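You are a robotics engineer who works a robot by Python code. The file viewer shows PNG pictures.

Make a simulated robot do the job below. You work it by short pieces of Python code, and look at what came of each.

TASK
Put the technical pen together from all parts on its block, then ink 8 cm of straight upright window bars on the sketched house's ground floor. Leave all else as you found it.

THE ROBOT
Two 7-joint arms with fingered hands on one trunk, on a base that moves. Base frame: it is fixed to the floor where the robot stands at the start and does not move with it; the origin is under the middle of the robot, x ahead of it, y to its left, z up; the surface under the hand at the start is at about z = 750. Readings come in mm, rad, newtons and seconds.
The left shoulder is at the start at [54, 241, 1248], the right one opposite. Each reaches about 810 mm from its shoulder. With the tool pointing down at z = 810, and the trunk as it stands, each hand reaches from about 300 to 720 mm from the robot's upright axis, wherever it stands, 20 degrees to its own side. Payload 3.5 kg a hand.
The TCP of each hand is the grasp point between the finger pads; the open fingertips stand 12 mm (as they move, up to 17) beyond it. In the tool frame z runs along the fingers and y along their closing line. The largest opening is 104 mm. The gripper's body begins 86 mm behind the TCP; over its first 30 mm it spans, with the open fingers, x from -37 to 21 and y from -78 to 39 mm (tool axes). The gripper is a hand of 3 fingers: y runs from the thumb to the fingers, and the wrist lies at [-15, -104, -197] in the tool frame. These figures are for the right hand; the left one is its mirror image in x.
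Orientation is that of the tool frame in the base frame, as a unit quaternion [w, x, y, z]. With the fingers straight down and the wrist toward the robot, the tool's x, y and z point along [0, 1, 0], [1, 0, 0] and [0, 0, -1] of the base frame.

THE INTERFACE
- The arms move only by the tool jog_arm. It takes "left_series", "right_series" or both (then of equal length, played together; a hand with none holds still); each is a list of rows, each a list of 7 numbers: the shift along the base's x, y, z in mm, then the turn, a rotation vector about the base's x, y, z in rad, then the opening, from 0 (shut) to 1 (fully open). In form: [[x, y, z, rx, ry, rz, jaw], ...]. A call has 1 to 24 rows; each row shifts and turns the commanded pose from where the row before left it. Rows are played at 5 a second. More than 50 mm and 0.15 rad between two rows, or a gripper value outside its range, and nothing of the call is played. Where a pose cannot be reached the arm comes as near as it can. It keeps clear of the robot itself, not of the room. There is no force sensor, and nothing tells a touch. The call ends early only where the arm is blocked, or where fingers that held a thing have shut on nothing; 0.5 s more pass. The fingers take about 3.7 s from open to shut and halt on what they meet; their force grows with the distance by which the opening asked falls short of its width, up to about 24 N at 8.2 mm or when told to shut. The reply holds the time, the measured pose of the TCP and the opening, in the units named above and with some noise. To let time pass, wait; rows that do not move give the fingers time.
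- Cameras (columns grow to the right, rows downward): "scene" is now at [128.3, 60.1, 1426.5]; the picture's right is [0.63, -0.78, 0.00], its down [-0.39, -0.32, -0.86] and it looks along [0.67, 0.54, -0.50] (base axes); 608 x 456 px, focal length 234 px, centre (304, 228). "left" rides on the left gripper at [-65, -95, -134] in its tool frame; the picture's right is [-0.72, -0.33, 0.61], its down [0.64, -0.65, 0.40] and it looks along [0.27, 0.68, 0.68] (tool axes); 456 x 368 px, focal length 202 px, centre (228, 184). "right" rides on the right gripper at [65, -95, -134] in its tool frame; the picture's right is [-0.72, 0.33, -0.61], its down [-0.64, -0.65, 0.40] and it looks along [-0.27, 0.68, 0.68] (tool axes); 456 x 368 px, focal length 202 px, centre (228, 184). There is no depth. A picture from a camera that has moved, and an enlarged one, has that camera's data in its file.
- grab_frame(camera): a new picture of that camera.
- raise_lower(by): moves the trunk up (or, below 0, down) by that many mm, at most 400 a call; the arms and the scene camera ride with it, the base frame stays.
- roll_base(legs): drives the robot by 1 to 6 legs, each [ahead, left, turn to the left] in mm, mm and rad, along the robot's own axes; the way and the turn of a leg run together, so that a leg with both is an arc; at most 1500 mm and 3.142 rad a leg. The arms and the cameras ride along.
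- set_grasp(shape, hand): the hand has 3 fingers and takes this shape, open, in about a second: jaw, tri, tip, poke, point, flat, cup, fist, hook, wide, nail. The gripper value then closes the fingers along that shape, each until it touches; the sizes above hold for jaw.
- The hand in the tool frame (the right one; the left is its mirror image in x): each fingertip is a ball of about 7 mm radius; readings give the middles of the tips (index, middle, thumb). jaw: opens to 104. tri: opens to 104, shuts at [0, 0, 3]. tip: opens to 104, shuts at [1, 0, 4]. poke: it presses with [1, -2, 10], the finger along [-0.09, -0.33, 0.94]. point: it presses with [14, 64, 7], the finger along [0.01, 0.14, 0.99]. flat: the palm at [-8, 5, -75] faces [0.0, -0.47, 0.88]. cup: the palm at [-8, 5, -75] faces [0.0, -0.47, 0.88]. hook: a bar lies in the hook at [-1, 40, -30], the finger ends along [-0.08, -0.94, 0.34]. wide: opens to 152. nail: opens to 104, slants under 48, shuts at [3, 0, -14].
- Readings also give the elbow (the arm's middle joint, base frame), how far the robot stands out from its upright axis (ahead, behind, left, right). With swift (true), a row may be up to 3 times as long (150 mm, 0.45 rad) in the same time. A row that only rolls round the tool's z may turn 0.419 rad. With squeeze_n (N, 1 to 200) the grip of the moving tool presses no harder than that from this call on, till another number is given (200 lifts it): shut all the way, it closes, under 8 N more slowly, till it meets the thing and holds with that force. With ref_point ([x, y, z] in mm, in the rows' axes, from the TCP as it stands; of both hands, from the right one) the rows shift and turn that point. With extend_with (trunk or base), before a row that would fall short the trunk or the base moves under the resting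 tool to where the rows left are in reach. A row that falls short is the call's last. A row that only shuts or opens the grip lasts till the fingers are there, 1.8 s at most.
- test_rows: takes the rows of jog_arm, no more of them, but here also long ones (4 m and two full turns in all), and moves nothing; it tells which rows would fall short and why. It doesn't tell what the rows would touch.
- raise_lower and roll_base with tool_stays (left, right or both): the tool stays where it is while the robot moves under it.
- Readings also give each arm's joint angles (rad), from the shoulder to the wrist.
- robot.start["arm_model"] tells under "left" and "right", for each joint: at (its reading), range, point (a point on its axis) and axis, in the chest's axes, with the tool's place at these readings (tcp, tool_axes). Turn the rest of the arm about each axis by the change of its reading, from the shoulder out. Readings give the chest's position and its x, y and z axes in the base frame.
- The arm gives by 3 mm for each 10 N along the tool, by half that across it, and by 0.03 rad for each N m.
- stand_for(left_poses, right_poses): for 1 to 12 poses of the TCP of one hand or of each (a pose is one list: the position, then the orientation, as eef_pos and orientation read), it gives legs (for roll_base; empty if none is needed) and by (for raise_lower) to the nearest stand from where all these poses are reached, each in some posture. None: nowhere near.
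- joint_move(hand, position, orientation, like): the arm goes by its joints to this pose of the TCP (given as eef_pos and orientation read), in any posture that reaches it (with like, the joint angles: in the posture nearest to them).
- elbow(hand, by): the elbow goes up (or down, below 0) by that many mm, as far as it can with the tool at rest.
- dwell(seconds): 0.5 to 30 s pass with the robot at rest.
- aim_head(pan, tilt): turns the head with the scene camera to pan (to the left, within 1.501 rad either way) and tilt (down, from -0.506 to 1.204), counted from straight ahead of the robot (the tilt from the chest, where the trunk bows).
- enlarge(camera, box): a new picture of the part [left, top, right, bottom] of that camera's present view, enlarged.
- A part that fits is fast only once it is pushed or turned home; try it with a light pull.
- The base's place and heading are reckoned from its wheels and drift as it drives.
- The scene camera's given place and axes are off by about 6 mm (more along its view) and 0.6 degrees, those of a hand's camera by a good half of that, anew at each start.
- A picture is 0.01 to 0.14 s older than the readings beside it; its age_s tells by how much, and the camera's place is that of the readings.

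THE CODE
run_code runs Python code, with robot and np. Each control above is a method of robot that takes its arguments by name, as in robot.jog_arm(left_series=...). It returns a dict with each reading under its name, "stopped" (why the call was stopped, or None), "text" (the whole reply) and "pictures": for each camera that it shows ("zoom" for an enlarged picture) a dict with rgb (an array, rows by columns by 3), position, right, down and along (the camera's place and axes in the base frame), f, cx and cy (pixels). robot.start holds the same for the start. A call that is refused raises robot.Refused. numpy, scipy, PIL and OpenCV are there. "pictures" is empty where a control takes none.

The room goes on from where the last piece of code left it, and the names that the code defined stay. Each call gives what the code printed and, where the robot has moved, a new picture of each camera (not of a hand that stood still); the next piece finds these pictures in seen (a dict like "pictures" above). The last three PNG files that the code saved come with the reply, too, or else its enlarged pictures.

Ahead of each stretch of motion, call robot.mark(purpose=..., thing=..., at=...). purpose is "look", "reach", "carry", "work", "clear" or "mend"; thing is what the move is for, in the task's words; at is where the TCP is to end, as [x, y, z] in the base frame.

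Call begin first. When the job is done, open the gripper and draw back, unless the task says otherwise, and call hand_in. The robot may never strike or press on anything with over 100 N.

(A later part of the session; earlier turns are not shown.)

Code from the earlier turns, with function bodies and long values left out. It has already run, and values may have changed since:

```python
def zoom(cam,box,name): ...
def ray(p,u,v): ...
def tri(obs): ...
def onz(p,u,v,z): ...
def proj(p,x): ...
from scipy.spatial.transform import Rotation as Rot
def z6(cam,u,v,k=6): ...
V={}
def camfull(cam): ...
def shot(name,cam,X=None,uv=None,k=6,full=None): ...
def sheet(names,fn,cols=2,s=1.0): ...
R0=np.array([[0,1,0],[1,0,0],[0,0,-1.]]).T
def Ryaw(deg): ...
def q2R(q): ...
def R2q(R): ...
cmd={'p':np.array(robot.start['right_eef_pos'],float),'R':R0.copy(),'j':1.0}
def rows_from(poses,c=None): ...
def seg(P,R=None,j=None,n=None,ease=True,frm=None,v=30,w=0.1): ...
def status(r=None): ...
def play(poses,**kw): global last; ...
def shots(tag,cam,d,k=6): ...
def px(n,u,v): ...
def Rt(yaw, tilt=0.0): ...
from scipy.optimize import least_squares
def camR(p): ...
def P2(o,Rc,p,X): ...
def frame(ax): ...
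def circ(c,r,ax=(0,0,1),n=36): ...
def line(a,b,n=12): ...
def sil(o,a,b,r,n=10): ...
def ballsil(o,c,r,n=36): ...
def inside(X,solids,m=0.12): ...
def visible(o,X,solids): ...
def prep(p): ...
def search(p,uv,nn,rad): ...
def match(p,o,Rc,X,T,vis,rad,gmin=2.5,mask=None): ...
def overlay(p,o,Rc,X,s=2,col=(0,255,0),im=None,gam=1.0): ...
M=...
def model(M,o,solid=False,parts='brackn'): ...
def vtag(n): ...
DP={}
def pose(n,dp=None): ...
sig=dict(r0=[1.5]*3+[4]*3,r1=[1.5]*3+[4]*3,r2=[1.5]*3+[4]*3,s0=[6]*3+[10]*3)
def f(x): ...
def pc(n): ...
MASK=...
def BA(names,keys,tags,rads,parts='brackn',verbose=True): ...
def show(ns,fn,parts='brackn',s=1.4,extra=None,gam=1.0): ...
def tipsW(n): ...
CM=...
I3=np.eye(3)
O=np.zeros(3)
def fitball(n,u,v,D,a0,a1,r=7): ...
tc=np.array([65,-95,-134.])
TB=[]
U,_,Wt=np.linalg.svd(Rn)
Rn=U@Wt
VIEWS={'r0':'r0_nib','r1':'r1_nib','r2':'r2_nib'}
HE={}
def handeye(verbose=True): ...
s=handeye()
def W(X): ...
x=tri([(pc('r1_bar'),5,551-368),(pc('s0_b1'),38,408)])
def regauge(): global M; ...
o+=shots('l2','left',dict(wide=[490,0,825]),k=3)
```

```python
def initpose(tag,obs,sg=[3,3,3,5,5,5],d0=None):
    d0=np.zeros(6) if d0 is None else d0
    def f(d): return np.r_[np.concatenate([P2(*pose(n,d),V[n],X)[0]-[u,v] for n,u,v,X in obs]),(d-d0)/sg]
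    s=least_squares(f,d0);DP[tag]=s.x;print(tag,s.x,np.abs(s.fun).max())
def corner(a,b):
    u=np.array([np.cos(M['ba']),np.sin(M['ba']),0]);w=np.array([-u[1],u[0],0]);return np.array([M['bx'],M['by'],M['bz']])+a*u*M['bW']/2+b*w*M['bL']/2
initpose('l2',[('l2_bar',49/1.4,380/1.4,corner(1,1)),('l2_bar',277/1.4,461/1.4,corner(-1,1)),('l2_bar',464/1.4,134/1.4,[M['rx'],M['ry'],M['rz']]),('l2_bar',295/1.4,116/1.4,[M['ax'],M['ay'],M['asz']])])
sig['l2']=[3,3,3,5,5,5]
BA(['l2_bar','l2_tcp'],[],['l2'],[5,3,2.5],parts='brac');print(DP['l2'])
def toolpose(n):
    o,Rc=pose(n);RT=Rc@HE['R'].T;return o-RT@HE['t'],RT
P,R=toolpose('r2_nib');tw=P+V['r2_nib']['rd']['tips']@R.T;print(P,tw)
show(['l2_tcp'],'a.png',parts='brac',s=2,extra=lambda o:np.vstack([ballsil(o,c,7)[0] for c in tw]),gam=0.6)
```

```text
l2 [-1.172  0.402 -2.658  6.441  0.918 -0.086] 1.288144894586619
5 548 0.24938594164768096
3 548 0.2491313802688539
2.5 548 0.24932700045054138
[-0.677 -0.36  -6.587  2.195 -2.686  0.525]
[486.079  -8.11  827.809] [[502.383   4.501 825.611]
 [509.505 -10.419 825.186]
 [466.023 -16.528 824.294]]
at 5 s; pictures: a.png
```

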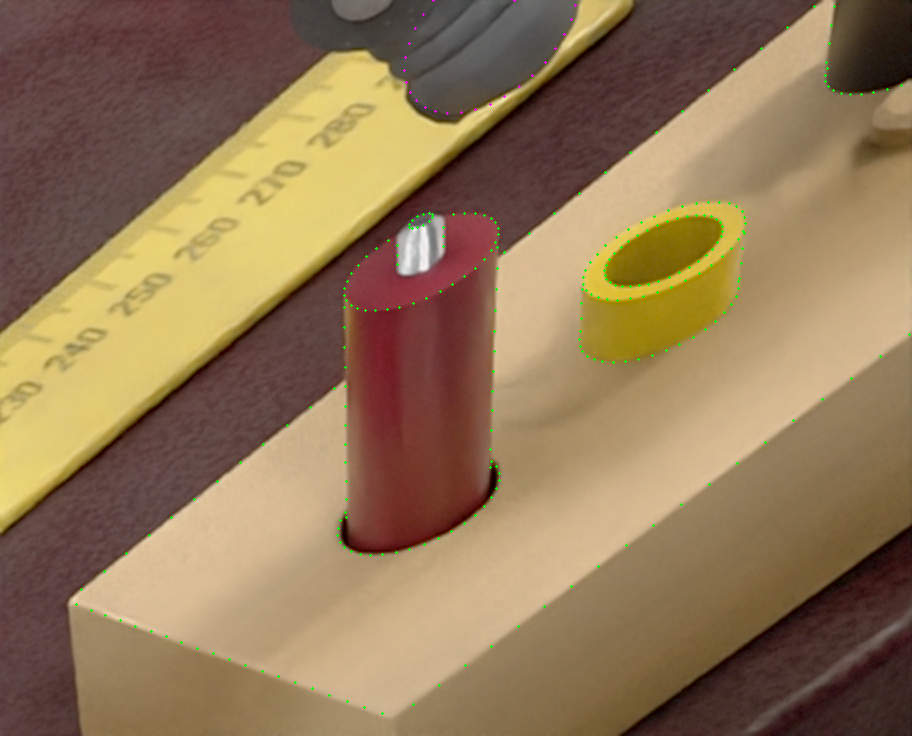

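```python
def tcp_for(X,R,off): return np.array(X,float)-R@np.array(off,float)
Rr=Rt(22,1)
Pg=tcp_for([M['rx'],M['ry'],M['bz']],Rr,[-2.5,0.9,10.8]);print(Pg)
r=play(seg(Pg-HE['e']+[0,0,12],Rr,0.25,n=3,ease=False)+seg(Pg-HE['e']+[0,0,1.8],Rr,0.23,n=3,ease=False,frm=(Pg-HE['e']+[0,0,12],Rr,0.25)))
def predict(tag,n):
    # first guess of a hand view's pose from command, reading and mount
    p=V[n];rd=p['rd'];Rg=camR(p)@Rn.T
    P=((rd['cp']+HE['e'])+rd['p']+(p['position']-Rg@tc))/3
    if np.linalg.norm(rd['cp']+HE['e']-rd['p'])>2.5: P=(rd['p']+(p['position']-Rg@tc))/2
    DP[tag]=np.r_[P+Rg@HE['t']-p['position'],1e3*Rot.from_matrix(Rg@HE['R']@camR(p).T).as_rotvec()];CM[tag]=(rd['cp'],rd['cR']);return DP[tag].copy()
o=shots('r3','right',dict(nib=[482,-111,808],bar=[494,18,795],ring=[492,-8,788]),k=5)
o+=shots('l3','left',dict(bar=[490,5,790]),k=6)
predict('r3','r3_nib');DP['l3']=DP['l2'].copy()
P,R=toolpose('r3_nib');tw=P+V['r3_nib']['rd']['tips']@R.T
RAD=[7,7,7.65]
show(o,'a.png',extra=lambda o:np.vstack([ballsil(o,c,q)[0] for c,q in zip(tw,RAD)]),gam=0.7)
```

```text
[490.495  -5.945 792.03 ]
t 6.6 stopped None pos [490.   -4.8 793.4] err [-0.66   0.164 -0.301] rot err [ 0.001  0.002 -0.002] w 25.0 tips [[5.8, 19.9, 4.2], [-11.1, 19.1, 4.0], [0.4, -19.6, 2.2]]
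at 7 s; pictures: scene, right, a.png
```

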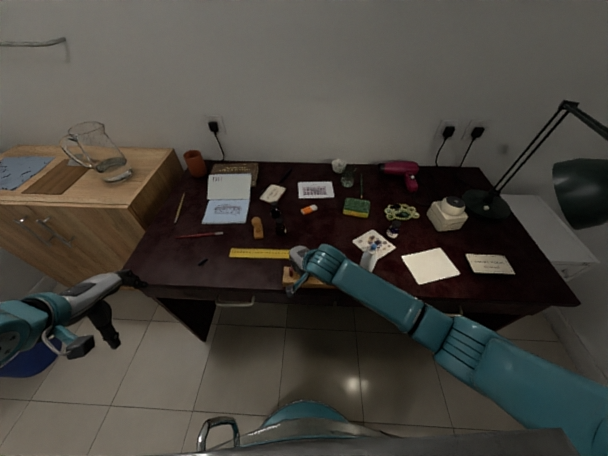

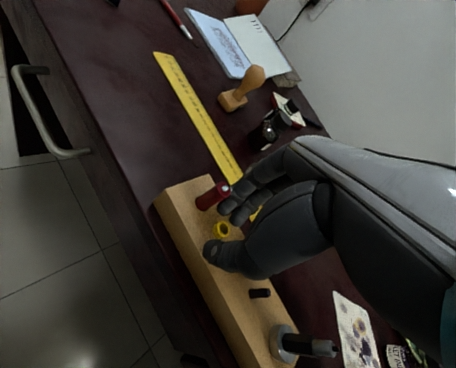

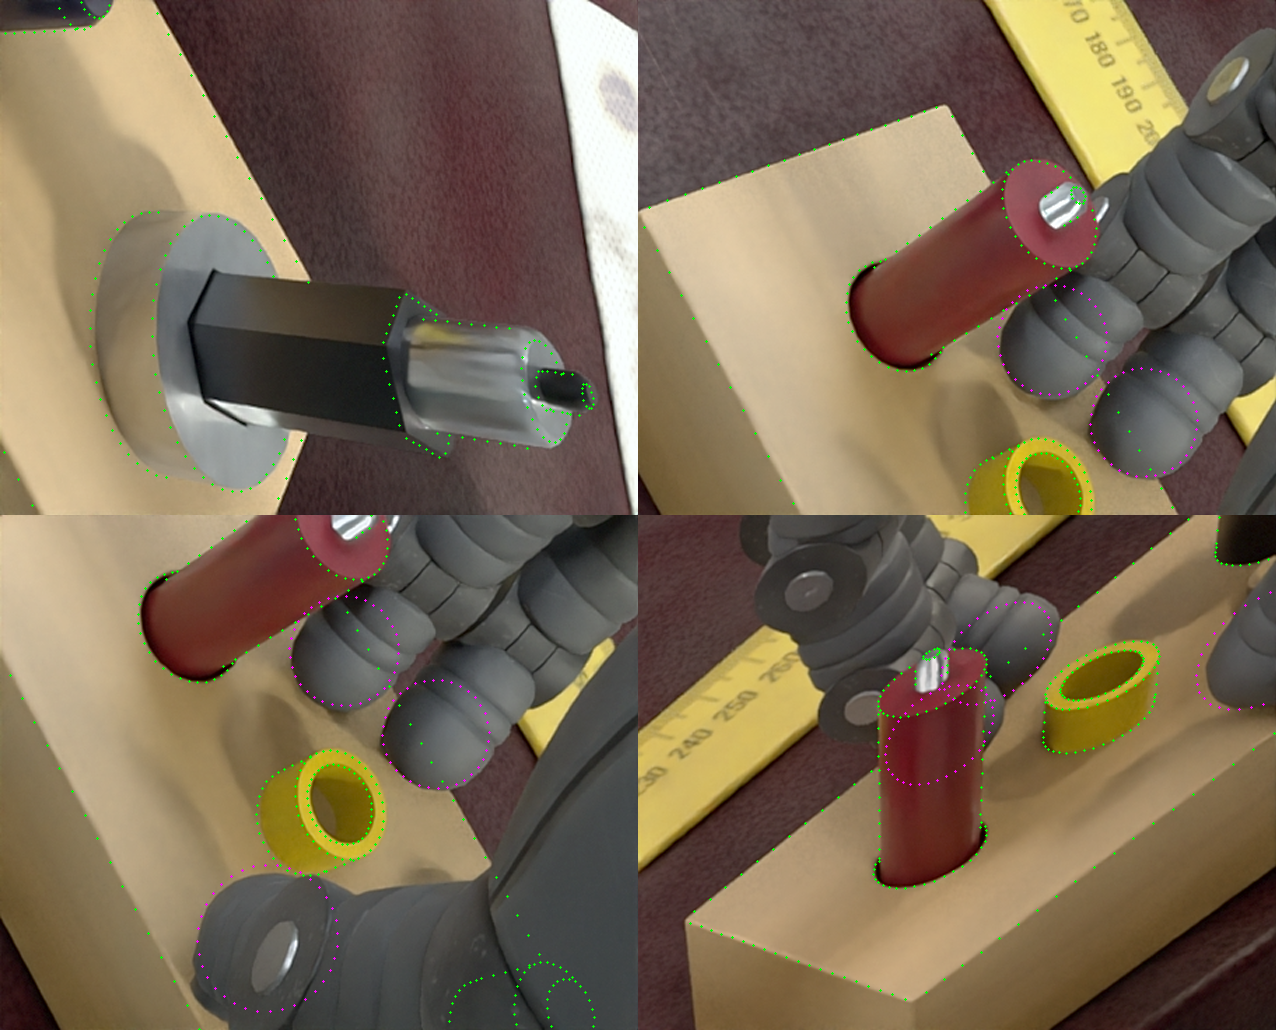

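```python
MASK['r3_bar']=[[(250,260),(290,200),(330,130),(420,10),(456,10),(456,368),(320,368),(320,310)]]
MASK['r3_ring']=[[(130,368),(140,260),(350,255),(270,210),(200,120),(230,55),(290,0),(456,0),(456,368)]]
MASK['l3_bar']=[[(60,0),(250,0),(310,70),(270,180),(110,180)],[(395,110),(456,40),(456,150),(400,145)]]
sig['r3']=[9]*3+[9]*3;sig['l3']=[6,6,6,6,6,6]
for t in ('r0','r1','r2'): sig[t]=[20]*3+[20]*3
BA(['r3_nib','r3_bar','r3_ring','l3_bar'],[],['r3','l3'],[5,3,2.5]);print(DP['r3'],DP['l3'])
VIEWS['r3']='r3_nib'
tp=V['r3_nib']['rd']['tips']
d0=fitball('r3_ring',347/1.4,(657-515)/1.4,np.linalg.norm(tp[0]-tc),70,220);d1=fitball('r3_ring',438/1.4,(737-515)/1.4,np.linalg.norm(tp[1]-tc),70,220)
d2=fitball('r3_ring',268/1.4,(945-515)/1.4,np.linalg.norm(tp[2]-tc),190,260)
TB+=[(tp[0],d0,0),(tp[1],d1,1),(tp[2],d2,2)]
o,Rc=pose('r3_ring');ims=[]
for dd in (0,-1.0,-2.0):
    cs=[o+Rc@d*(np.linalg.norm(t-HE['t'])+dd) for d,t in zip((d0,d1,d2),tp)];print(dd,np.array(cs))
    ol,Rl=pose('l3_bar');im=overlay(V['l3_bar'],ol,Rl,np.vstack([ballsil(ol,c,q,60)[0] for c,q in zip(cs,[6.75,6.75,7.35])]),s=4,col=(255,0,255),gam=0.6)
    ims.append(im[100:750,900:])
sheet(ims,'a.png',s=0.8)
```

```text
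5 729 0.27675649119386014
3 719 0.25345491994955577
2.5 717 0.2506426344649356
[ 3.951  3.31  -4.949  2.012 -5.217  3.419] [-1.752 -0.943 -6.093  4.266 -4.212  1.619]
r3_ring [[245.04  102.707]] r 6.87 n 37 0.24
r3_ring [[312.58  157.523]] r 7.29 n 31 0.25
r3_ring [[238.06  349.449]] r 15.99 n 5 0.07
0 [[505.77    6.026 789.276]
 [511.86   -9.519 789.911]
 [471.89  -22.512 793.939]]
-1.0 [[505.083   6.1   789.999]
 [511.16   -9.366 790.608]
 [471.325 -22.254 794.723]]
-2.0 [[504.395   6.173 790.721]
 [510.46   -9.212 791.306]
 [470.759 -21.997 795.507]]
at 7 s; pictures: a.png
```

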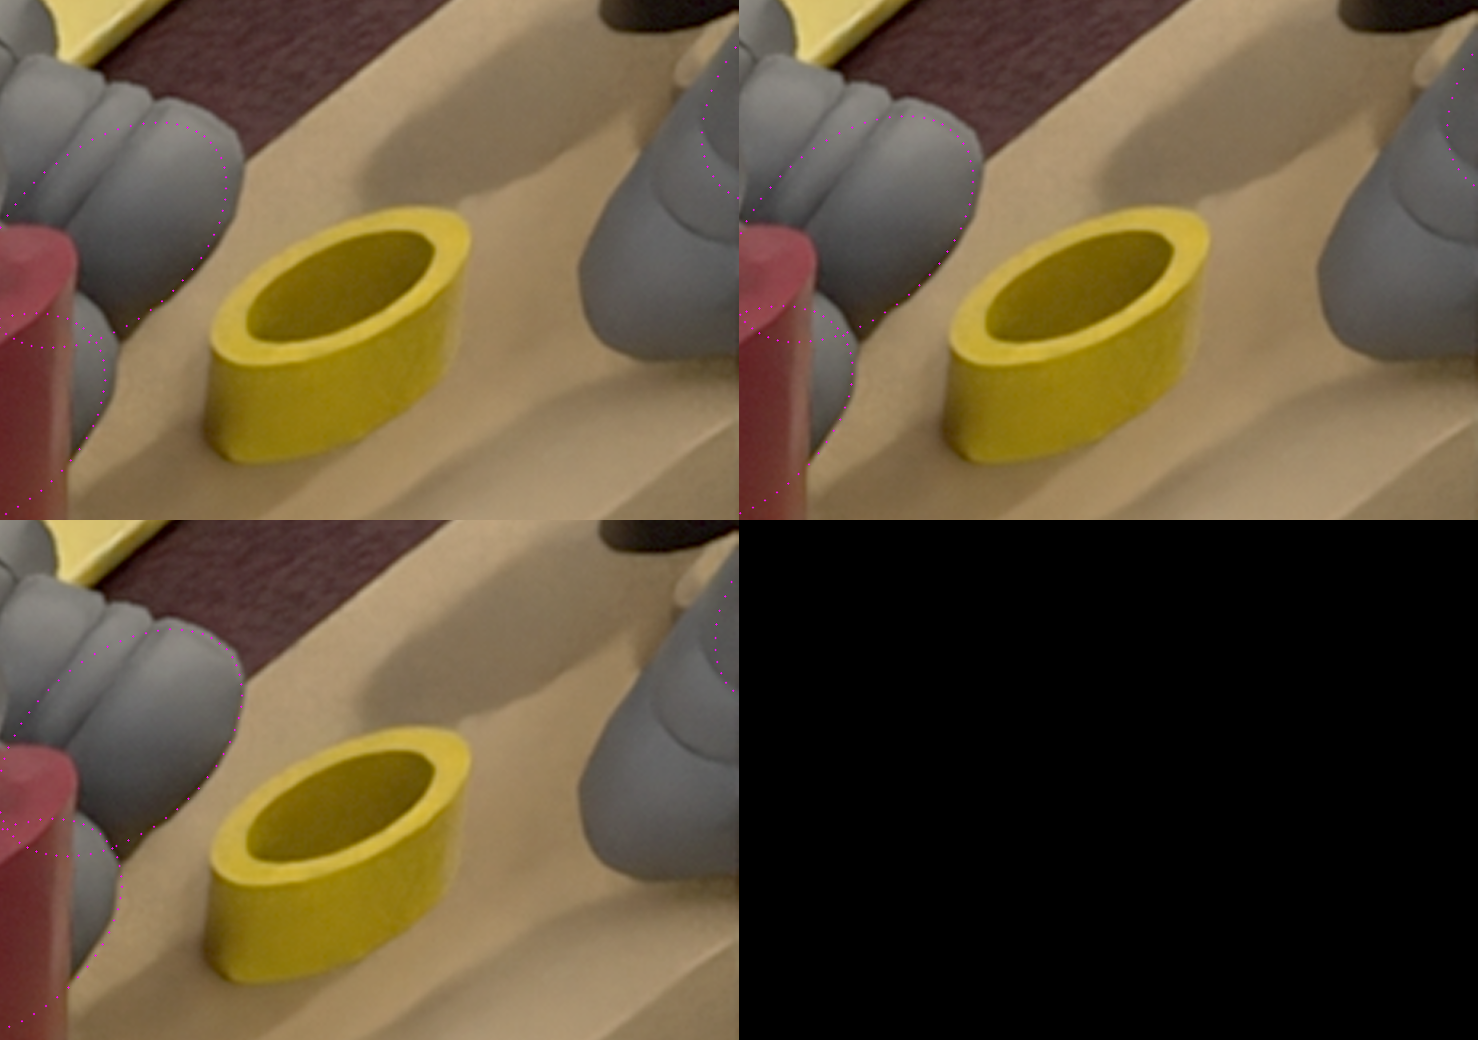

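```python
TB.pop()
DC=[(tp[i].copy(),np.linalg.norm(tp[i]-HE['t'])-1.5) for i in (0,1)]
def handeye(verbose=True):
    def unpack(x): return tc+x[:3],Rot.from_rotvec(x[3:6]*1e-3).as_matrix()@Rn,x[6:9],Rot.from_rotvec([0,0,x[9]*1e-3]).as_matrix(),1+x[10]*1e-3,x[11:14]
    c0=np.array([480,-60,800.])
    def f(x):
        t,Rh,w,Rw,sc,e=unpack(x);res=[x[:3]/4,x[3:6]/6,e/1.0,[x[10]/20]]
        for tag,n in VIEWS.items():
            o,Rc=pose(n);o=c0+w+sc*Rw@(o-c0);Rc=Rw@Rc;RT=Rc@Rh.T;PT_=o-RT@t;rd=V[n]['rd']
            P,R=CM[tag];Rg=camR(V[n])@Rn.T
            res+=[(PT_-P-e)/0.5,Rot.from_matrix(RT@R.T).as_rotvec()/0.004,(PT_-rd['p'])/0.7,Rot.from_matrix(RT@q2R(rd['q']).T).as_rotvec()/0.002,
                  (PT_+RT@tc-V[n]['position'])/0.7,Rot.from_matrix(RT@Rg.T).as_rotvec()/0.0015]
        for tp,d,i in TB:
            v=Rh.T@(tp-t);res.append((v-d*(v@d))/(0.5 if i<2 else 0.7))
        for tp,D in DC: res.append([(np.linalg.norm(tp-t)-D*sc)/0.55])
        return np.concatenate(res)
    s=least_squares(f,np.zeros(14));t,Rh,w,Rw,sc,e=unpack(s.x)
    HE.update(t=t,R=Rh,w=w,Rw=Rw,sc=sc,e=e,c0=c0)
    if verbose: print('x',s.x,'\nsd',np.sqrt(np.diag(np.linalg.inv(s.jac.T@s.jac))),'\nchi',(s.fun**2).sum(),len(s.fun))
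    return s
def recal():
    global DC
    handeye();DC=[(a,b*HE['sc']) for a,b in DC];regauge()
    for t,n in VIEWS.items():
        P,R=toolpose(n);print(t,'true-cmd',P-CM[t][0],'true-read',P-V[n]['rd']['p'],1e3*Rot.from_matrix(R@CM[t][1].T).as_rotvec())
recal();print({k:round(float(v),2) for k,v in M.items()})
P,R=toolpose('r3_nib');print('ring base in tool',R.T@(np.array([M['rx'],M['ry'],M['bz']])-P))
print([HE['t']+HE['R']@d*D for d,(_,D) in zip((d0,d1),DC)])
```

```text
x [ 0.182  5.568  5.442 -4.226 -1.148 -1.327  0.952  0.004 -0.938 -2.788
  0.489 -0.278 -1.085  0.106] 
sd [0.389 0.396 0.387 0.561 0.565 2.763 0.378 0.343 0.414 2.755 2.006 0.334
 0.335 0.333] 
chi 51.62268304693065 108
r0 true-cmd [-0.201 -0.632 -0.233] true-read [-0.201 -0.632 -0.233] [0.411 0.853 1.177]
r1 true-cmd [-0.272 -1.636  1.043] true-read [ 0.628 -0.836  0.843] [ 2.996 -3.293  0.313]
r2 true-cmd [-0.065 -1.175 -0.203] true-read [-0.265  0.125 -0.403] [-2.272  0.803 -0.474]
r3 true-cmd [-0.639 -1.169 -0.158] true-read [ 0.021 -1.333  0.143] [ 2.601  1.683 -1.797]
{'bx': 489.16, 'by': -45.31, 'ba': -0.1, 'bL': 179.56, 'bW': 51.8, 'bz': 780.3, 'rx': 493.54, 'ry': -7.86, 'ro': 6.73, 'ri': 4.9, 'rz': 788.38, 'ax': 495.59, 'ay': 20.3, 'ar': 6.55, 'az': 812.35, 'asr': 1.95, 'ast': 1.0, 'asz': 817.35, 'ahx': 495.62, 'ahy': 20.26, 'ahr': 7.42, 'abx': 495.63, 'aby': 20.3, 'cx': 500.05, 'cy': -44.37, 'cr': 6.51, 'ct': 3.96, 'cc': 792.3, 'cz': 795.34, 'kx': 487.11, 'ky': -67.21, 'kr': 3.58, 'kt': 2.59, 'kc': 796.79, 'kz': 799.29, 'kbx': 487.12, 'kby': -67.26, 'nx': 482.82, 'ny': -110.98, 'sx': 482.8, 'sy': -110.93, 'sr': 12.41, 'sz': 789.45, 'hR': 6.93, 'ha': -0.1, 'hz': 814.31, 'pr': 4.56, 'pt': 3.82, 'pc': 825.69, 'pz': 827.35, 'nr': 1.51, 'nt': 0.93, 'nz': 831.57}
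ring base in tool [-2.958  2.401 13.276]
[array([ 5.424, 19.212,  4.466]), array([-11.159,  19.057,   3.816])]
at 7 s; pictures: none, as the robot has not moved
```

```python
Pn=cmd['p']+cmd['R']@np.array([-0.2,1.5,2.4])
r=play([(Pn,Rr,0.23),(Pn,Rr,0.19),(Pn,Rr,0.0),(Pn,Rr,0.0)],squeeze_n=8)
o=shots('r4','right',dict(nib=[482,-111,808],bar=[494,18,795],ring=[493,-8,788]),k=5)
o+=shots('l4','left',dict(bar=[490,5,790]),k=6)
predict('r4','r4_nib');DP['l4']=DP['l3'].copy()
show(o[2:],'a.png',gam=0.7,s=2)
```

```text
t 8.5 stopped None pos [491.1  -4.4 790.6] err [-1.064  0.172 -0.728] rot err [ 0.002  0.001 -0.002] w 12.3 tips [[6.1, 8.4, 2.6], [-11.1, 13.1, 2.8], [1.1, -8.0, 0.6]]
at 9 s; pictures: scene, right, a.png
```

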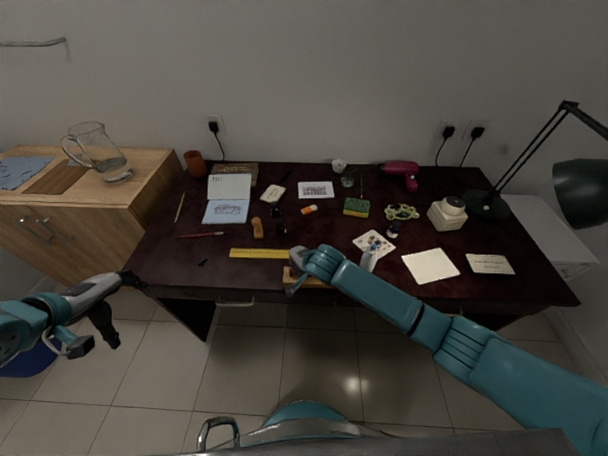

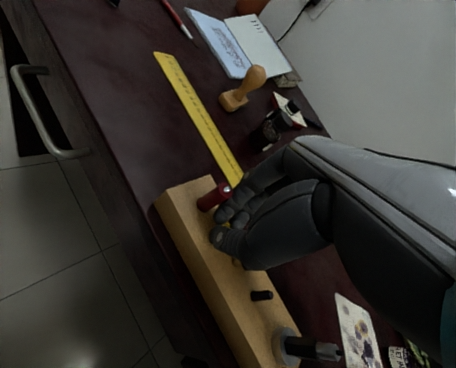

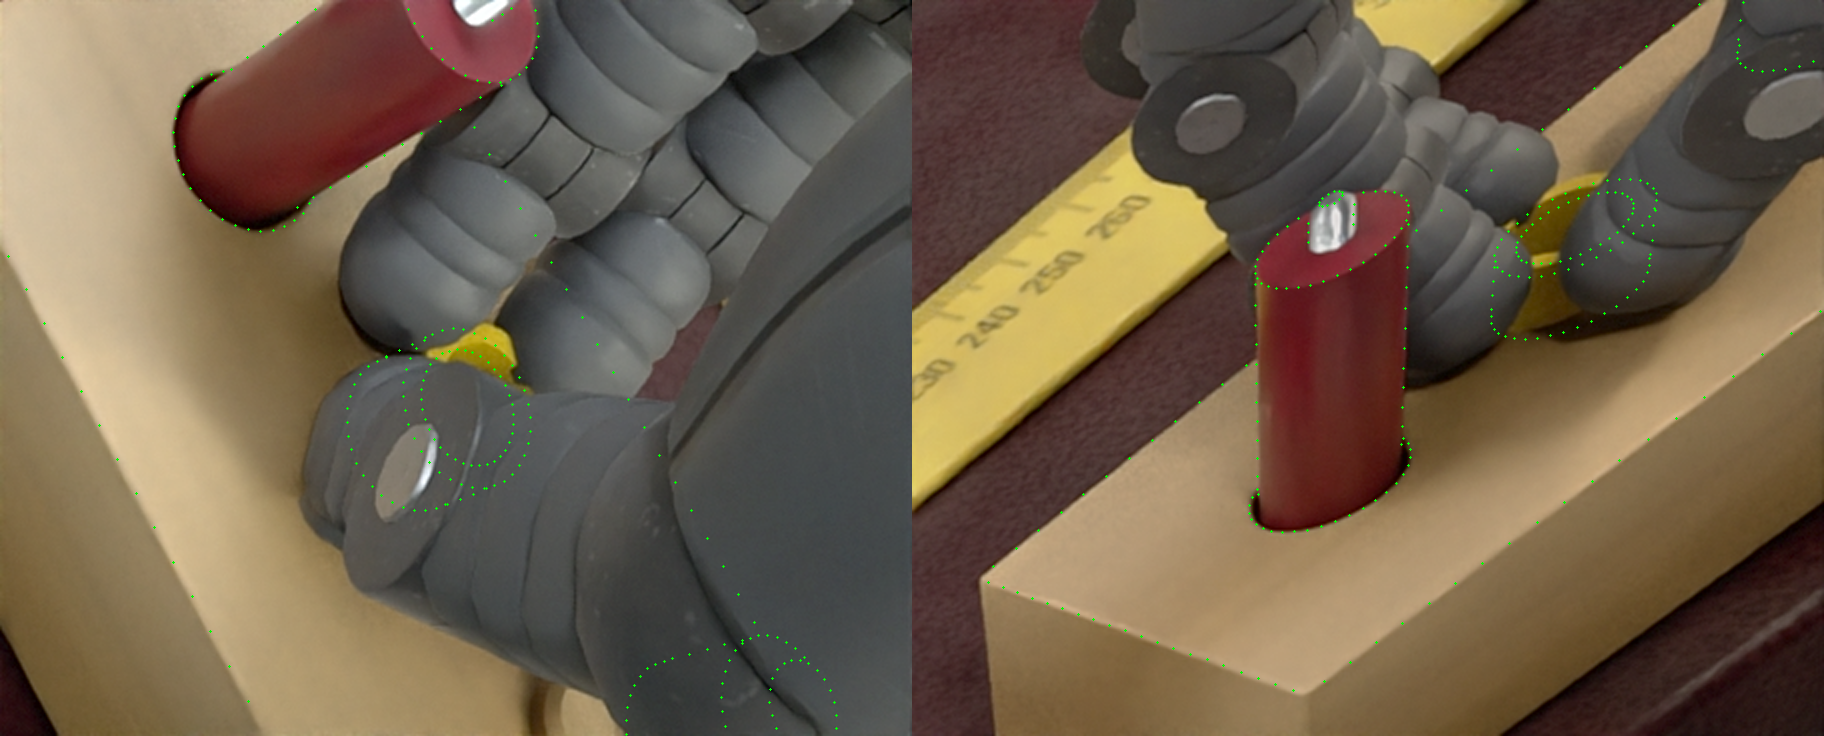

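```python
o=shots('r4z','right',dict(ring=[494,-8,788]),k=12)+shots('l4z','left',dict(ring=[494,-8,786]),k=12)
def gam(n,g=0.6): return (255*(V[n]['rgb']/255.)**g).astype(np.uint8)
sheet([gam(n) for n in o],'a.png',s=2)
o=shots('s4','scene',dict(ring=[494,-8,786]),k=14);sheet([gam(n) for n in o],'b.png',s=1.4,cols=1)
```

```text
at 9 s; pictures: a.png, b.png
```

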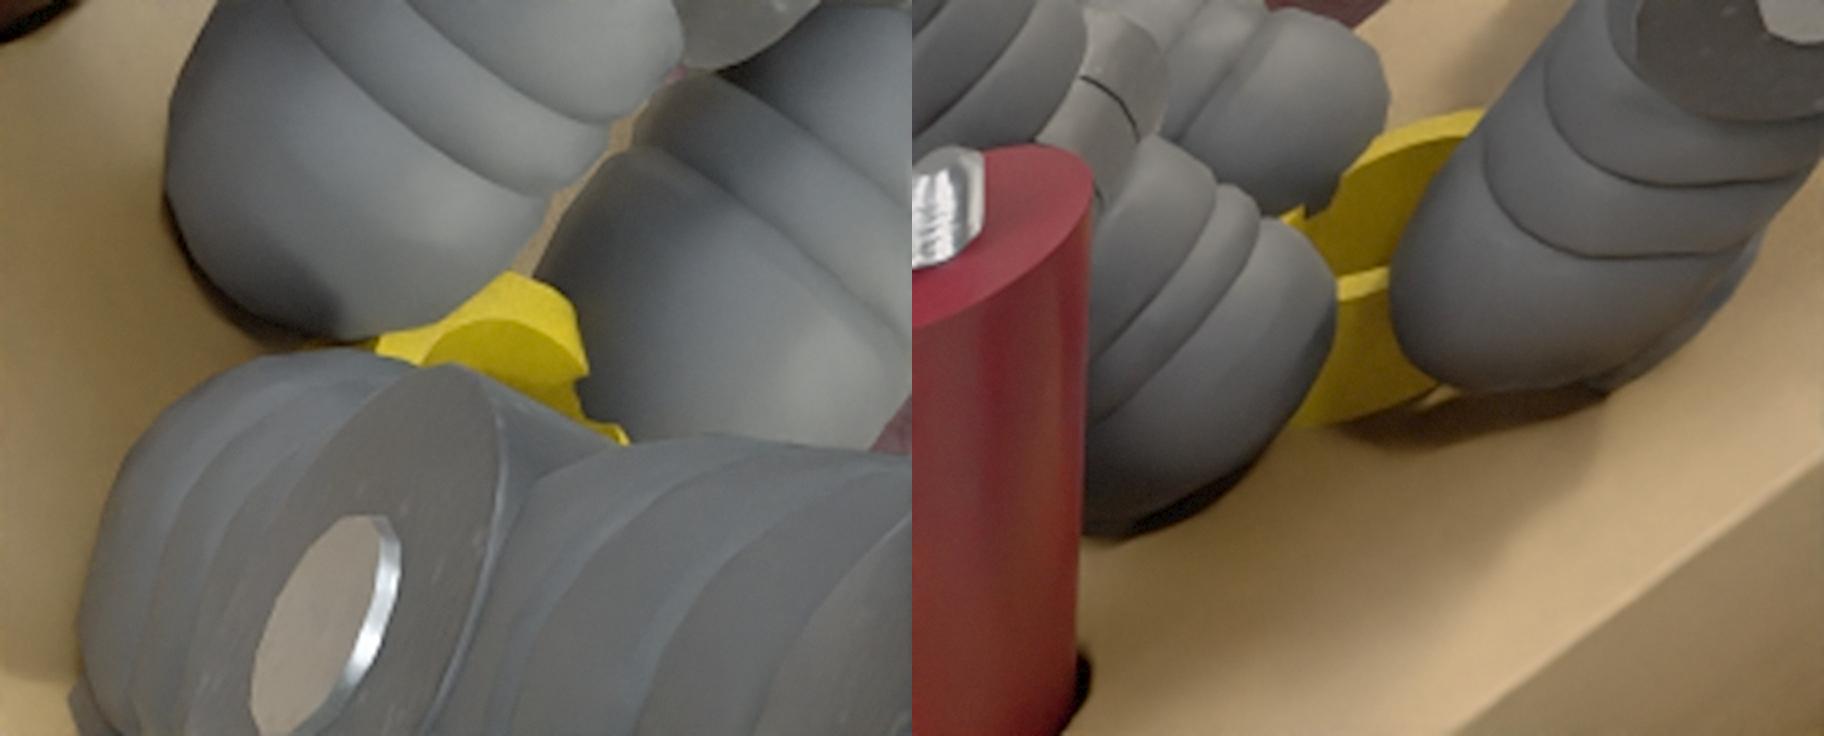

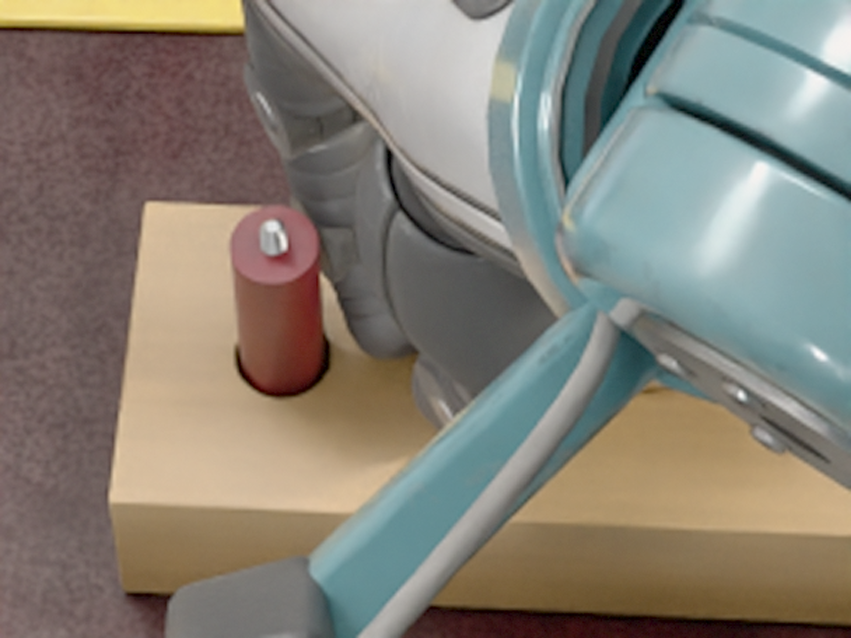

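```python
MASK['r4_bar']=[[(200,368),(230,260),(290,200),(330,130),(400,10),(456,10),(456,368)]]
MASK['r4_ring']=[[(140,368),(140,220),(160,120),(215,55),(270,0),(456,0),(456,368)]]
MASK['l4_bar']=[[(60,0),(456,0),(456,150),(330,200),(110,200)]]
sig['r4']=[20]*6;sig['l4']=[6]*6
BA(['r4_nib','r4_bar','r4_ring','l4_bar'],[],['r4','l4'],[5,3,2.5],parts='bakn')
def d2curve(n,X,uv):
    q=P2(*pose(n),V[n],X);a=q[:-1];b=q[1:];t=np.clip(((uv-a)*(b-a)).sum(1)/((b-a)**2).sum(1),0,1);d=a+(b-a)*t[:,None]-uv
    i=np.argmin((d*d).sum(1));e=(b-a)[i];return (d[i,0]*e[1]-d[i,1]*e[0])/np.linalg.norm(e)
def cc(c,r,ax): X=circ(c,r,ax,90)[0];return np.vstack([X,X[:1]])
obs=[('r4z_ring',u/2,v/2,'ot') for u,v in ((512,271),(545,283),(570,304))]+[('r4z_ring',u/2,v/2,'it') for u,v in ((428,357),(450,332),(490,320),(530,325),(565,345),(583,372))]
obs+=[('l4z_ring',(u-912)/2,v/2,k) for u,v,k in ((1385,135,'ot'),(1430,117,'ot'),(1480,108,'ot'),(1345,178,'it'),(1400,148,'it'),(1462,135,'it'),(1340,277,'it'),(1388,267,'it'),(1340,300,'ot'),(1388,289,'ot'),(1300,428,'ob'),(1360,418,'ob'),(1410,400,'ob'))]
def ringcurves(x):
    ax=np.array([x[3],x[4],1]);ax/=np.linalg.norm(ax);b=x[:3]
    return dict(ot=cc(b+8.07*ax,6.73,ax),it=cc(b+8.07*ax,4.9,ax),ob=cc(b,6.73,ax))
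s=least_squares(lambda x:[d2curve(n,ringcurves(x)[k],np.array([u,v])) for n,u,v,k in obs],[494.5,-9,780.5,0,0]);print(s.x,s.fun)
P,R=toolpose('r4_nib');ax=np.r_[s.x[3:],1];ax/=np.linalg.norm(ax)
held=dict(b=R.T@(s.x[:3]-P),ax=R.T@ax);print(held,P-cmd['p'])
X=np.vstack(list(ringcurves(s.x).values()))
sheet([overlay(V[n],*pose(n),X,s=1.5,col=(255,0,255),gam=0.6) for n in ('r4z_ring','l4z_ring')],'a.png')
```

```text
5 459 0.2843116183305405
3 458 0.283374927496135
2.5 457 0.25869033650459683
[496.148  -8.593 780.127  -0.006  -0.002] [ 0.799  0.972 -1.227 -0.937 -0.057 -0.522  0.795  1.557 -1.273 -0.855
  0.534  0.674 -1.764  0.175  0.373 -0.111  0.622 -0.103  0.931 -0.22
  0.009 -0.013]
{'b': array([-5.569,  2.971, 11.435]), 'ax': array([ 0.005,  0.012, -1.   ])} [-1.027 -0.081  0.199]
at 9 s; pictures: a.png
```

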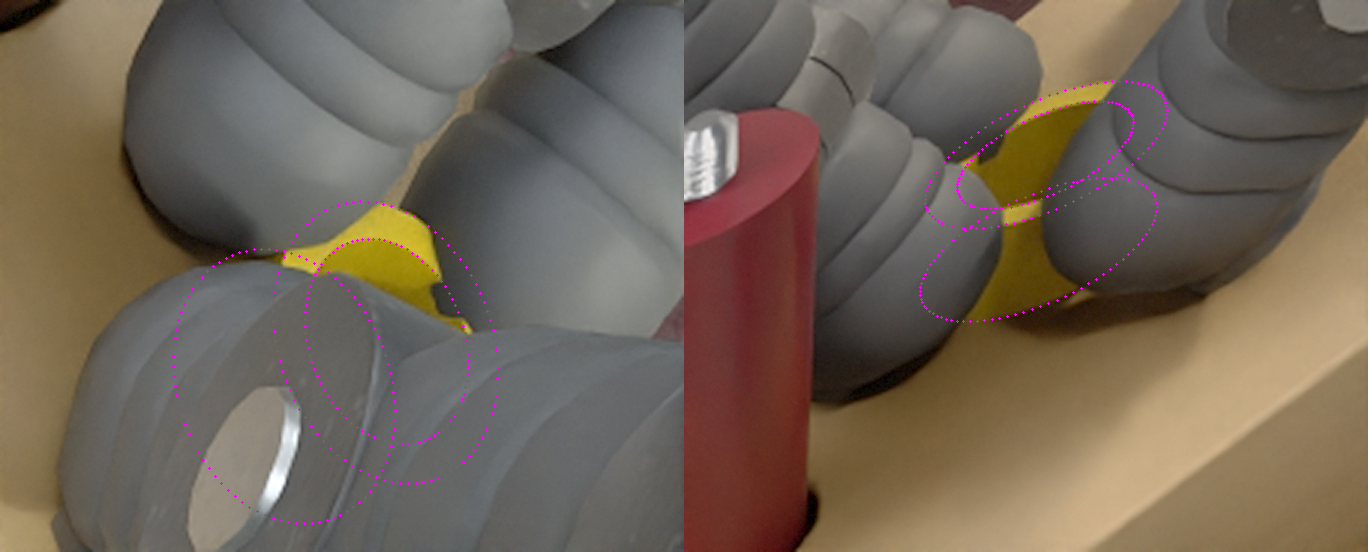

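```python
robot.mark(purpose="carry", thing="yellow ring onto the nib section", at=[478,-107,830])
P0=cmd['p'].copy()
r=play([(P0+[0,0,3],Rr,0.0),(P0+[0,0,9],Rr,0.0),(P0+[0,0,14],Rr,0.0)])
o=shots('r5z','right',dict(ring=[494,-8,802]),k=12)+shots('l5z','left',dict(ring=[495,-8,799]),k=10)
predict('r5','r5z_ring');DP['l5']=DP['l4'].copy()
def heldW(n):
    P,R=toolpose(n);ax=R@held['ax'];return np.r_[P+R@held['b'],ax[:2]/ax[2]]
X=np.vstack(list(ringcurves(heldW('r5z_ring')).values()))
sheet([overlay(V[n],*pose(n),X,s=2,col=(255,0,255),gam=0.6) for n in o],'a.png')
```

```text
t 9.9 stopped stopped in row 3 (right hand): the held thing left the tool; the commanded pose is now the measured one pos [489.4  -4.2 805.4] err [-2.764  0.372  0.072] rot err [ 0.002  0.003 -0.002] w 0.0 tips [[6.4, 5.5, 4.8], [-11.1, 5.3, 4.0], [-0.1, -6.4, 2.8]]
time: 9.9
left_eef_pos: [335.0, 341.6, 942.5]
left_orientation: [0.0, 0.707, 0.707, 0.0]
left_grip_width: 103.6
left_shape: jaw
left_fingertips: [[-6.0, 58.2, 3.1], [11.1, 59.6, 4.4], [-1.0, -59.8, 2.0]]
left_joint angles: [-0.363, 0.791, 0.323, 2.505, 0.641, -1.381, 0.463]
left_elbow: [-10.0, 461.3, 1051.8]
right_eef_pos: [489.4, -4.2, 805.4]
right_orientation: [0.003, 0.56, 0.828, 0.007]
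right_grip_width: 0.0
right_shape: jaw
right_fingertips: [[6.4, 5.5, 4.8], [-11.1, 5.3, 4.0], [-0.1, -6.4, 2.8]]
right_joint angles: [0.618, 0.194, -0.967, 1.524, 0.171, -1.117, 0.616]
right_elbow: [219.8, -276.2, 994.3]
right joints allow a turn about the tool's z of: [1.047, -1.745]
trunk travel left (down, up): [-344.0, 410.0]
robot x, y, heading: [-0.2, -2.3, 0.005]
stands out: [541.0, 240.0, 538.0, 346.0]
chest position: [33.1, 0.3, 1249.0]
chest axes: [[0.9955, 0.0, -0.0949], [0.0, 1.0, 0.0], [0.0949, 0.0, 0.9955]]
head pan, tilt: [-0.051, 0.852]
stopped in row 3 (right hand): the held thing left the tool; the commanded pose is now the measured one
at 10 s; pictures: scene, right, a.png
```

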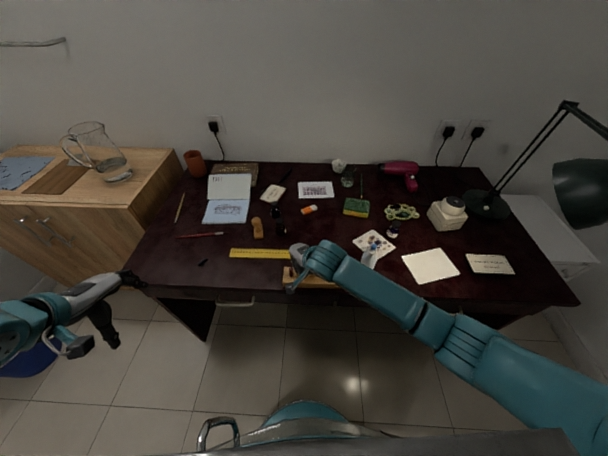

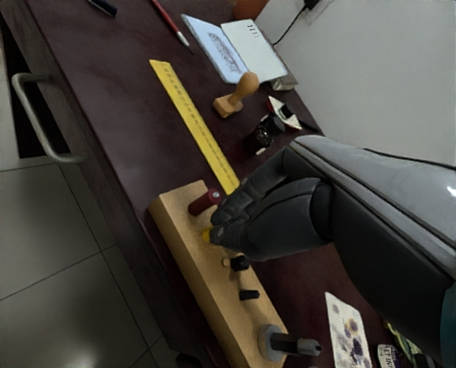

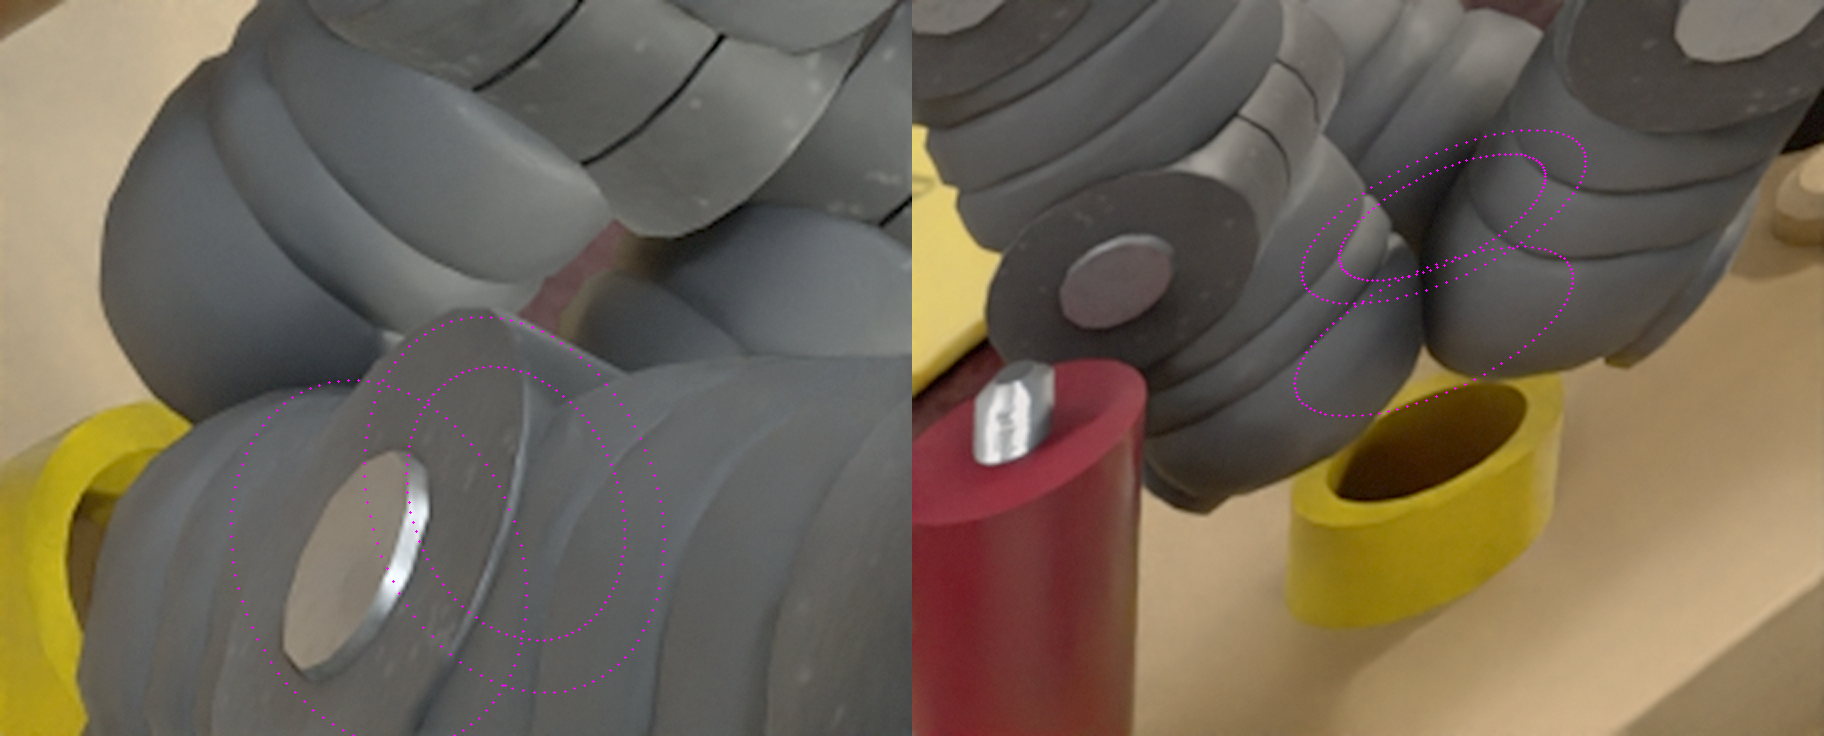

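```python
robot.mark(purpose="mend", thing="yellow ring: grip it anew with the nails", at=[495,-11,778])
cmd['p']=np.array([490.3,-4.4,805.4])-HE['e']
r=play(seg(cmd['p']+[4,-6,20],Rt(14,0),0.25,n=3))
r=robot.set_grasp(shape='nail',hand='right');last=r;cmd['j']=1.0;status()
```

```text
t 11.0 stopped None pos [493.7 -11.2 825.6] err [-0.878 -1.885  0.306] rot err [ 0.001  0.002 -0.001] w 24.3 tips [[6.9, 19.3, 3.3], [-11.3, 20.2, 4.6], [-0.1, -20.3, 3.0]]
t 11.9 stopped None pos [493.8 -11.1 825.5] err [-0.778 -1.785  0.206] rot err [0.001 0.002 0.001] w 91.1 tips [[0.1, 58.1, 1.5], [-8.0, -4.2, -43.7], [-0.3, -57.2, 2.2]]
at 12 s; pictures: scene, right
```

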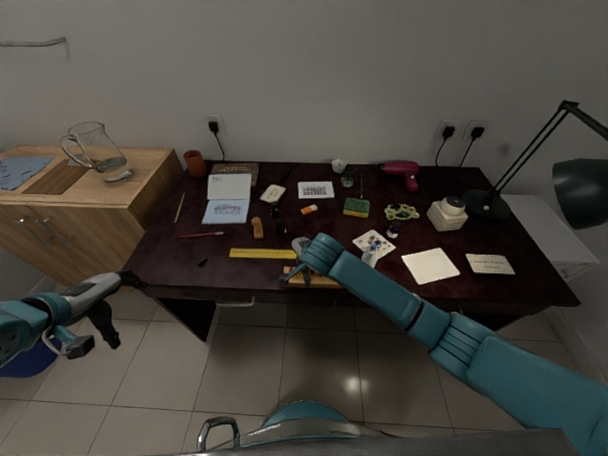

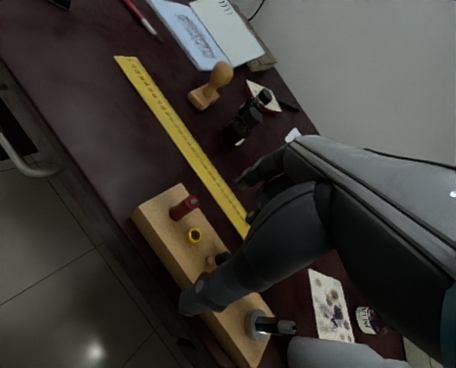

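```python
o=shots('r6','right',dict(nib=[482,-111,808],bar=[494,8,795]),k=5);predict('r6','r6_nib');sig['r6']=[20]*6
o+=shots('l6','left',dict(bar=[490,5,790]),k=6);DP['l6']=DP['l4'].copy();sig['l6']=[6]*6
M['rx'],M['ry']=onz(pc('l5z_ring'),(1430-912)/2,441/2,M['rz'])[:2];print(M['rx'],M['ry'])
BA(o,['rx','ry'],['r6','l6'],[7,5,3,2.5],parts='bran');print(M['rx'],M['ry'])
P,R=toolpose('r6_nib');E=P-cmd['p'];print('E',E,1e3*Rot.from_matrix(R@cmd['R'].T).as_rotvec())
show(o,'a.png',parts='bran',s=1)
Rr=Rt(14,0)
Pg=tcp_for([M['rx'],M['ry'],M['bz']+26],Rr,[3,0,0])
r=play(seg(Pg-E,Rr,0.24,n=4))
o=shots('r7','right',dict(tcp=cmd['p']),k=4)+shots('l7','left',dict(bar=[490,5,800]),k=5)
sheet([gam(n) for n in o],'b.png',s=2)
```

```text
492.0218704983681 -6.627630890412661
7 709 0.28388698686779223
5 710 0.2324600042501043
3 709 0.2426714131040082
2.5 707 0.24698973670057156
492.0249426952734 -6.506666413979762
E [-0.49  -2.401  0.227] [1.866 1.131 0.398]
t 16.5 stopped None pos [493.1  -8.  807.2] err [-0.141 -0.983  1.126] rot err [0.001 0.004 0.001] w 35.4 tips [[1.8, 21.4, -14.8], [-8.8, -4.0, -47.1], [1.5, -22.7, -15.0]]
at 17 s; pictures: scene, right, a.png, b.png
```

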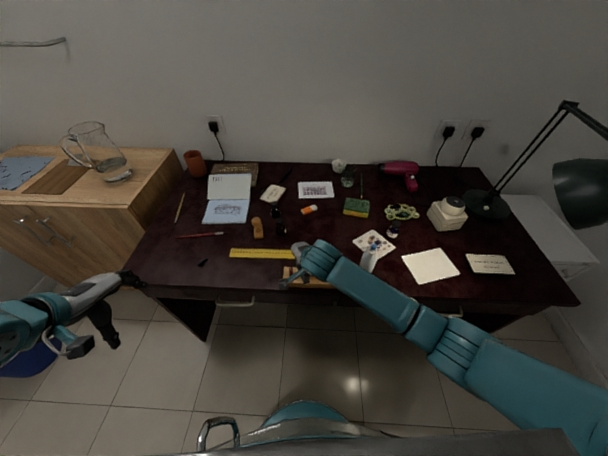

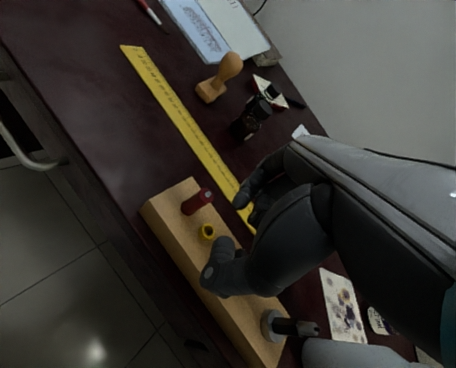

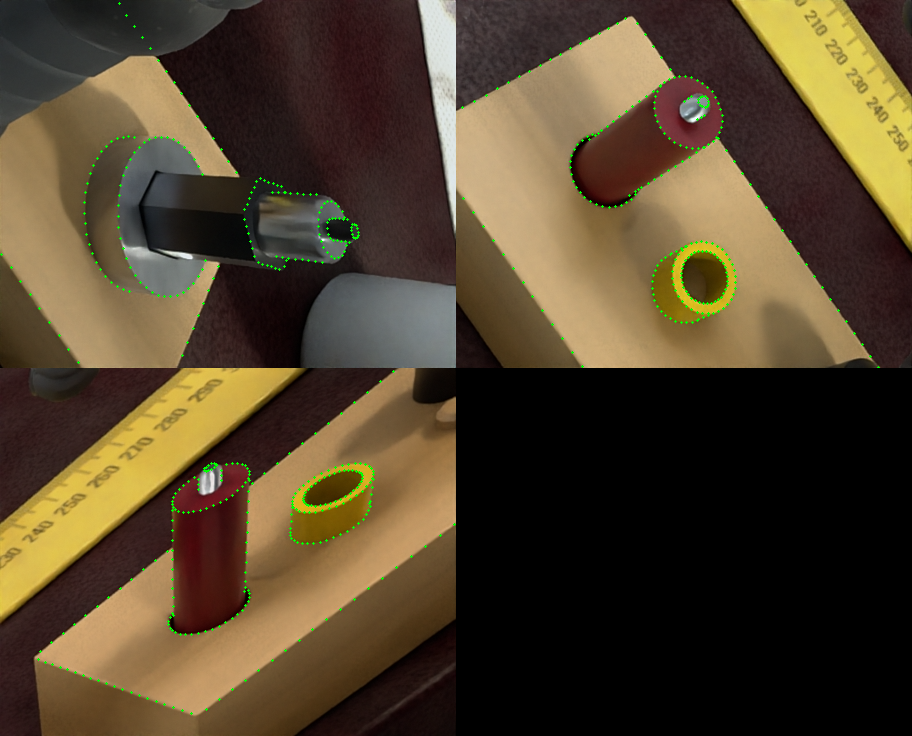

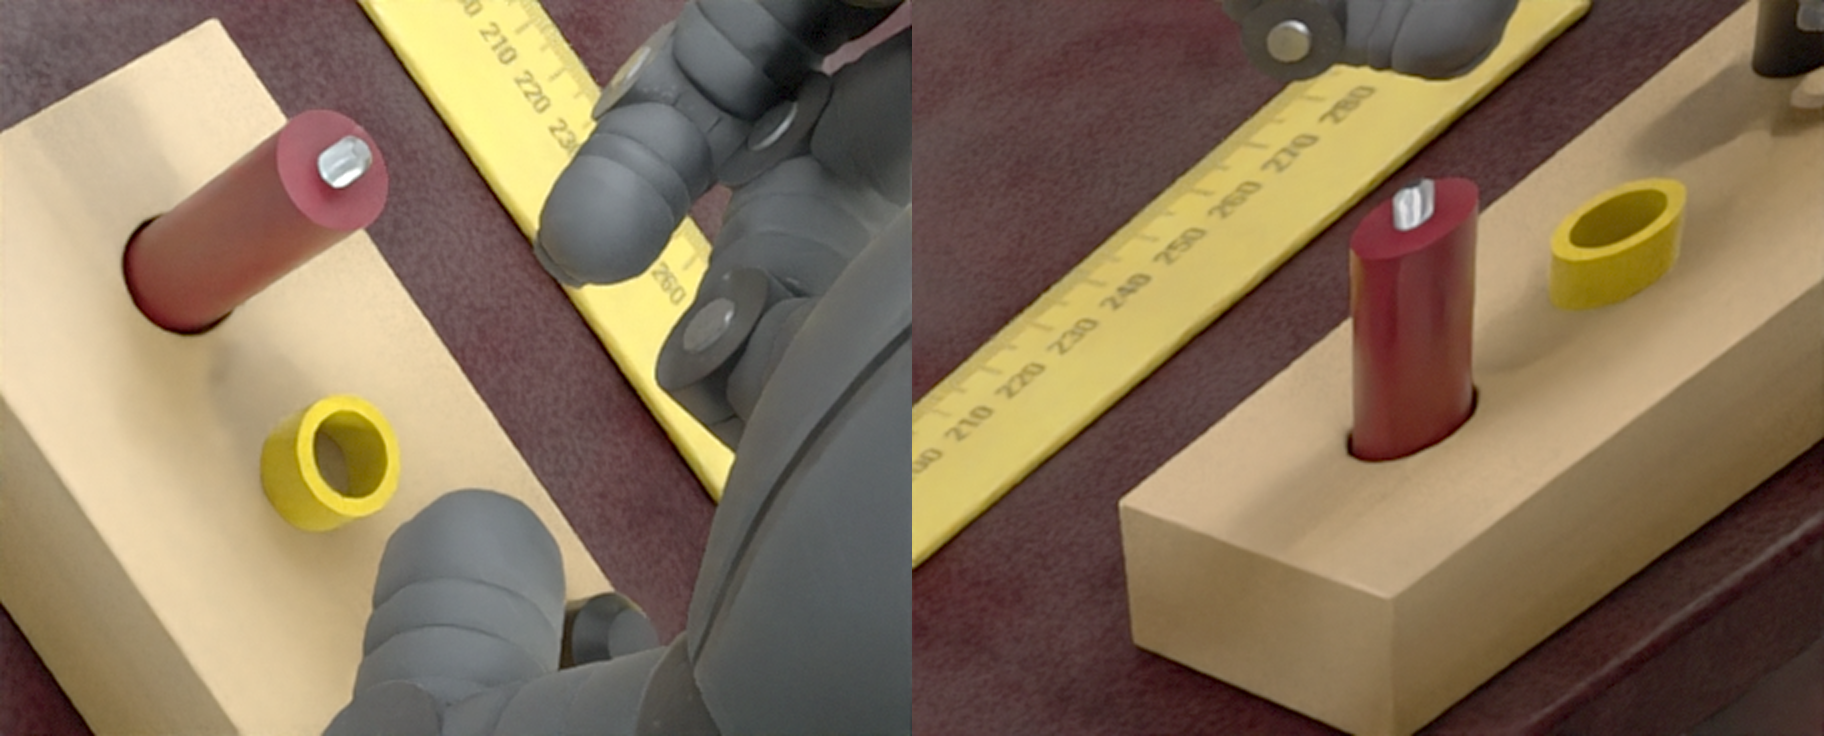

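```python
Pg=tcp_for([M['rx'],M['ry'],M['bz']+12],Rr,[2.0,-0.5,-15])
P1=Pg-E
r=play(seg(P1,Rr,0.17,n=4))
def look(i,rt,lt=None,parts='ban',rm=None,lm=None,k=5):
    tag='r%d'%i
    o=shots(tag,'right',rt,k=k);d=predict(tag,o[0]);sig[tag]=[20]*6
    if lt:
        lo=shots('l%d'%i,'left',lt,k=6);DP['l%d'%i]=DP[LT[0]].copy();sig['l%d'%i]=[6]*6;LT[0]='l%d'%i;o+=lo
    return o
LT=['l6']
o=look(8,dict(nib=[482,-111,808],bar=[494,18,795],ring=[492,-6,788]),dict(bar=[490,5,790]))
sheet([gam(n) for n in o[2:]],'b.png',s=2);show(o[:2],'a.png',s=1)
```

```text
t 18.1 stopped None pos [492.5  -8.5 777.6] err [-0.984 -2.574  0.526] rot err [0.001 0.004 0.001] w 19.2 tips [[2.6, 15.0, -15.0], [-8.5, -4.0, -48.0], [2.4, -16.4, -15.2]]
at 18 s; pictures: scene, right, b.png, a.png
```

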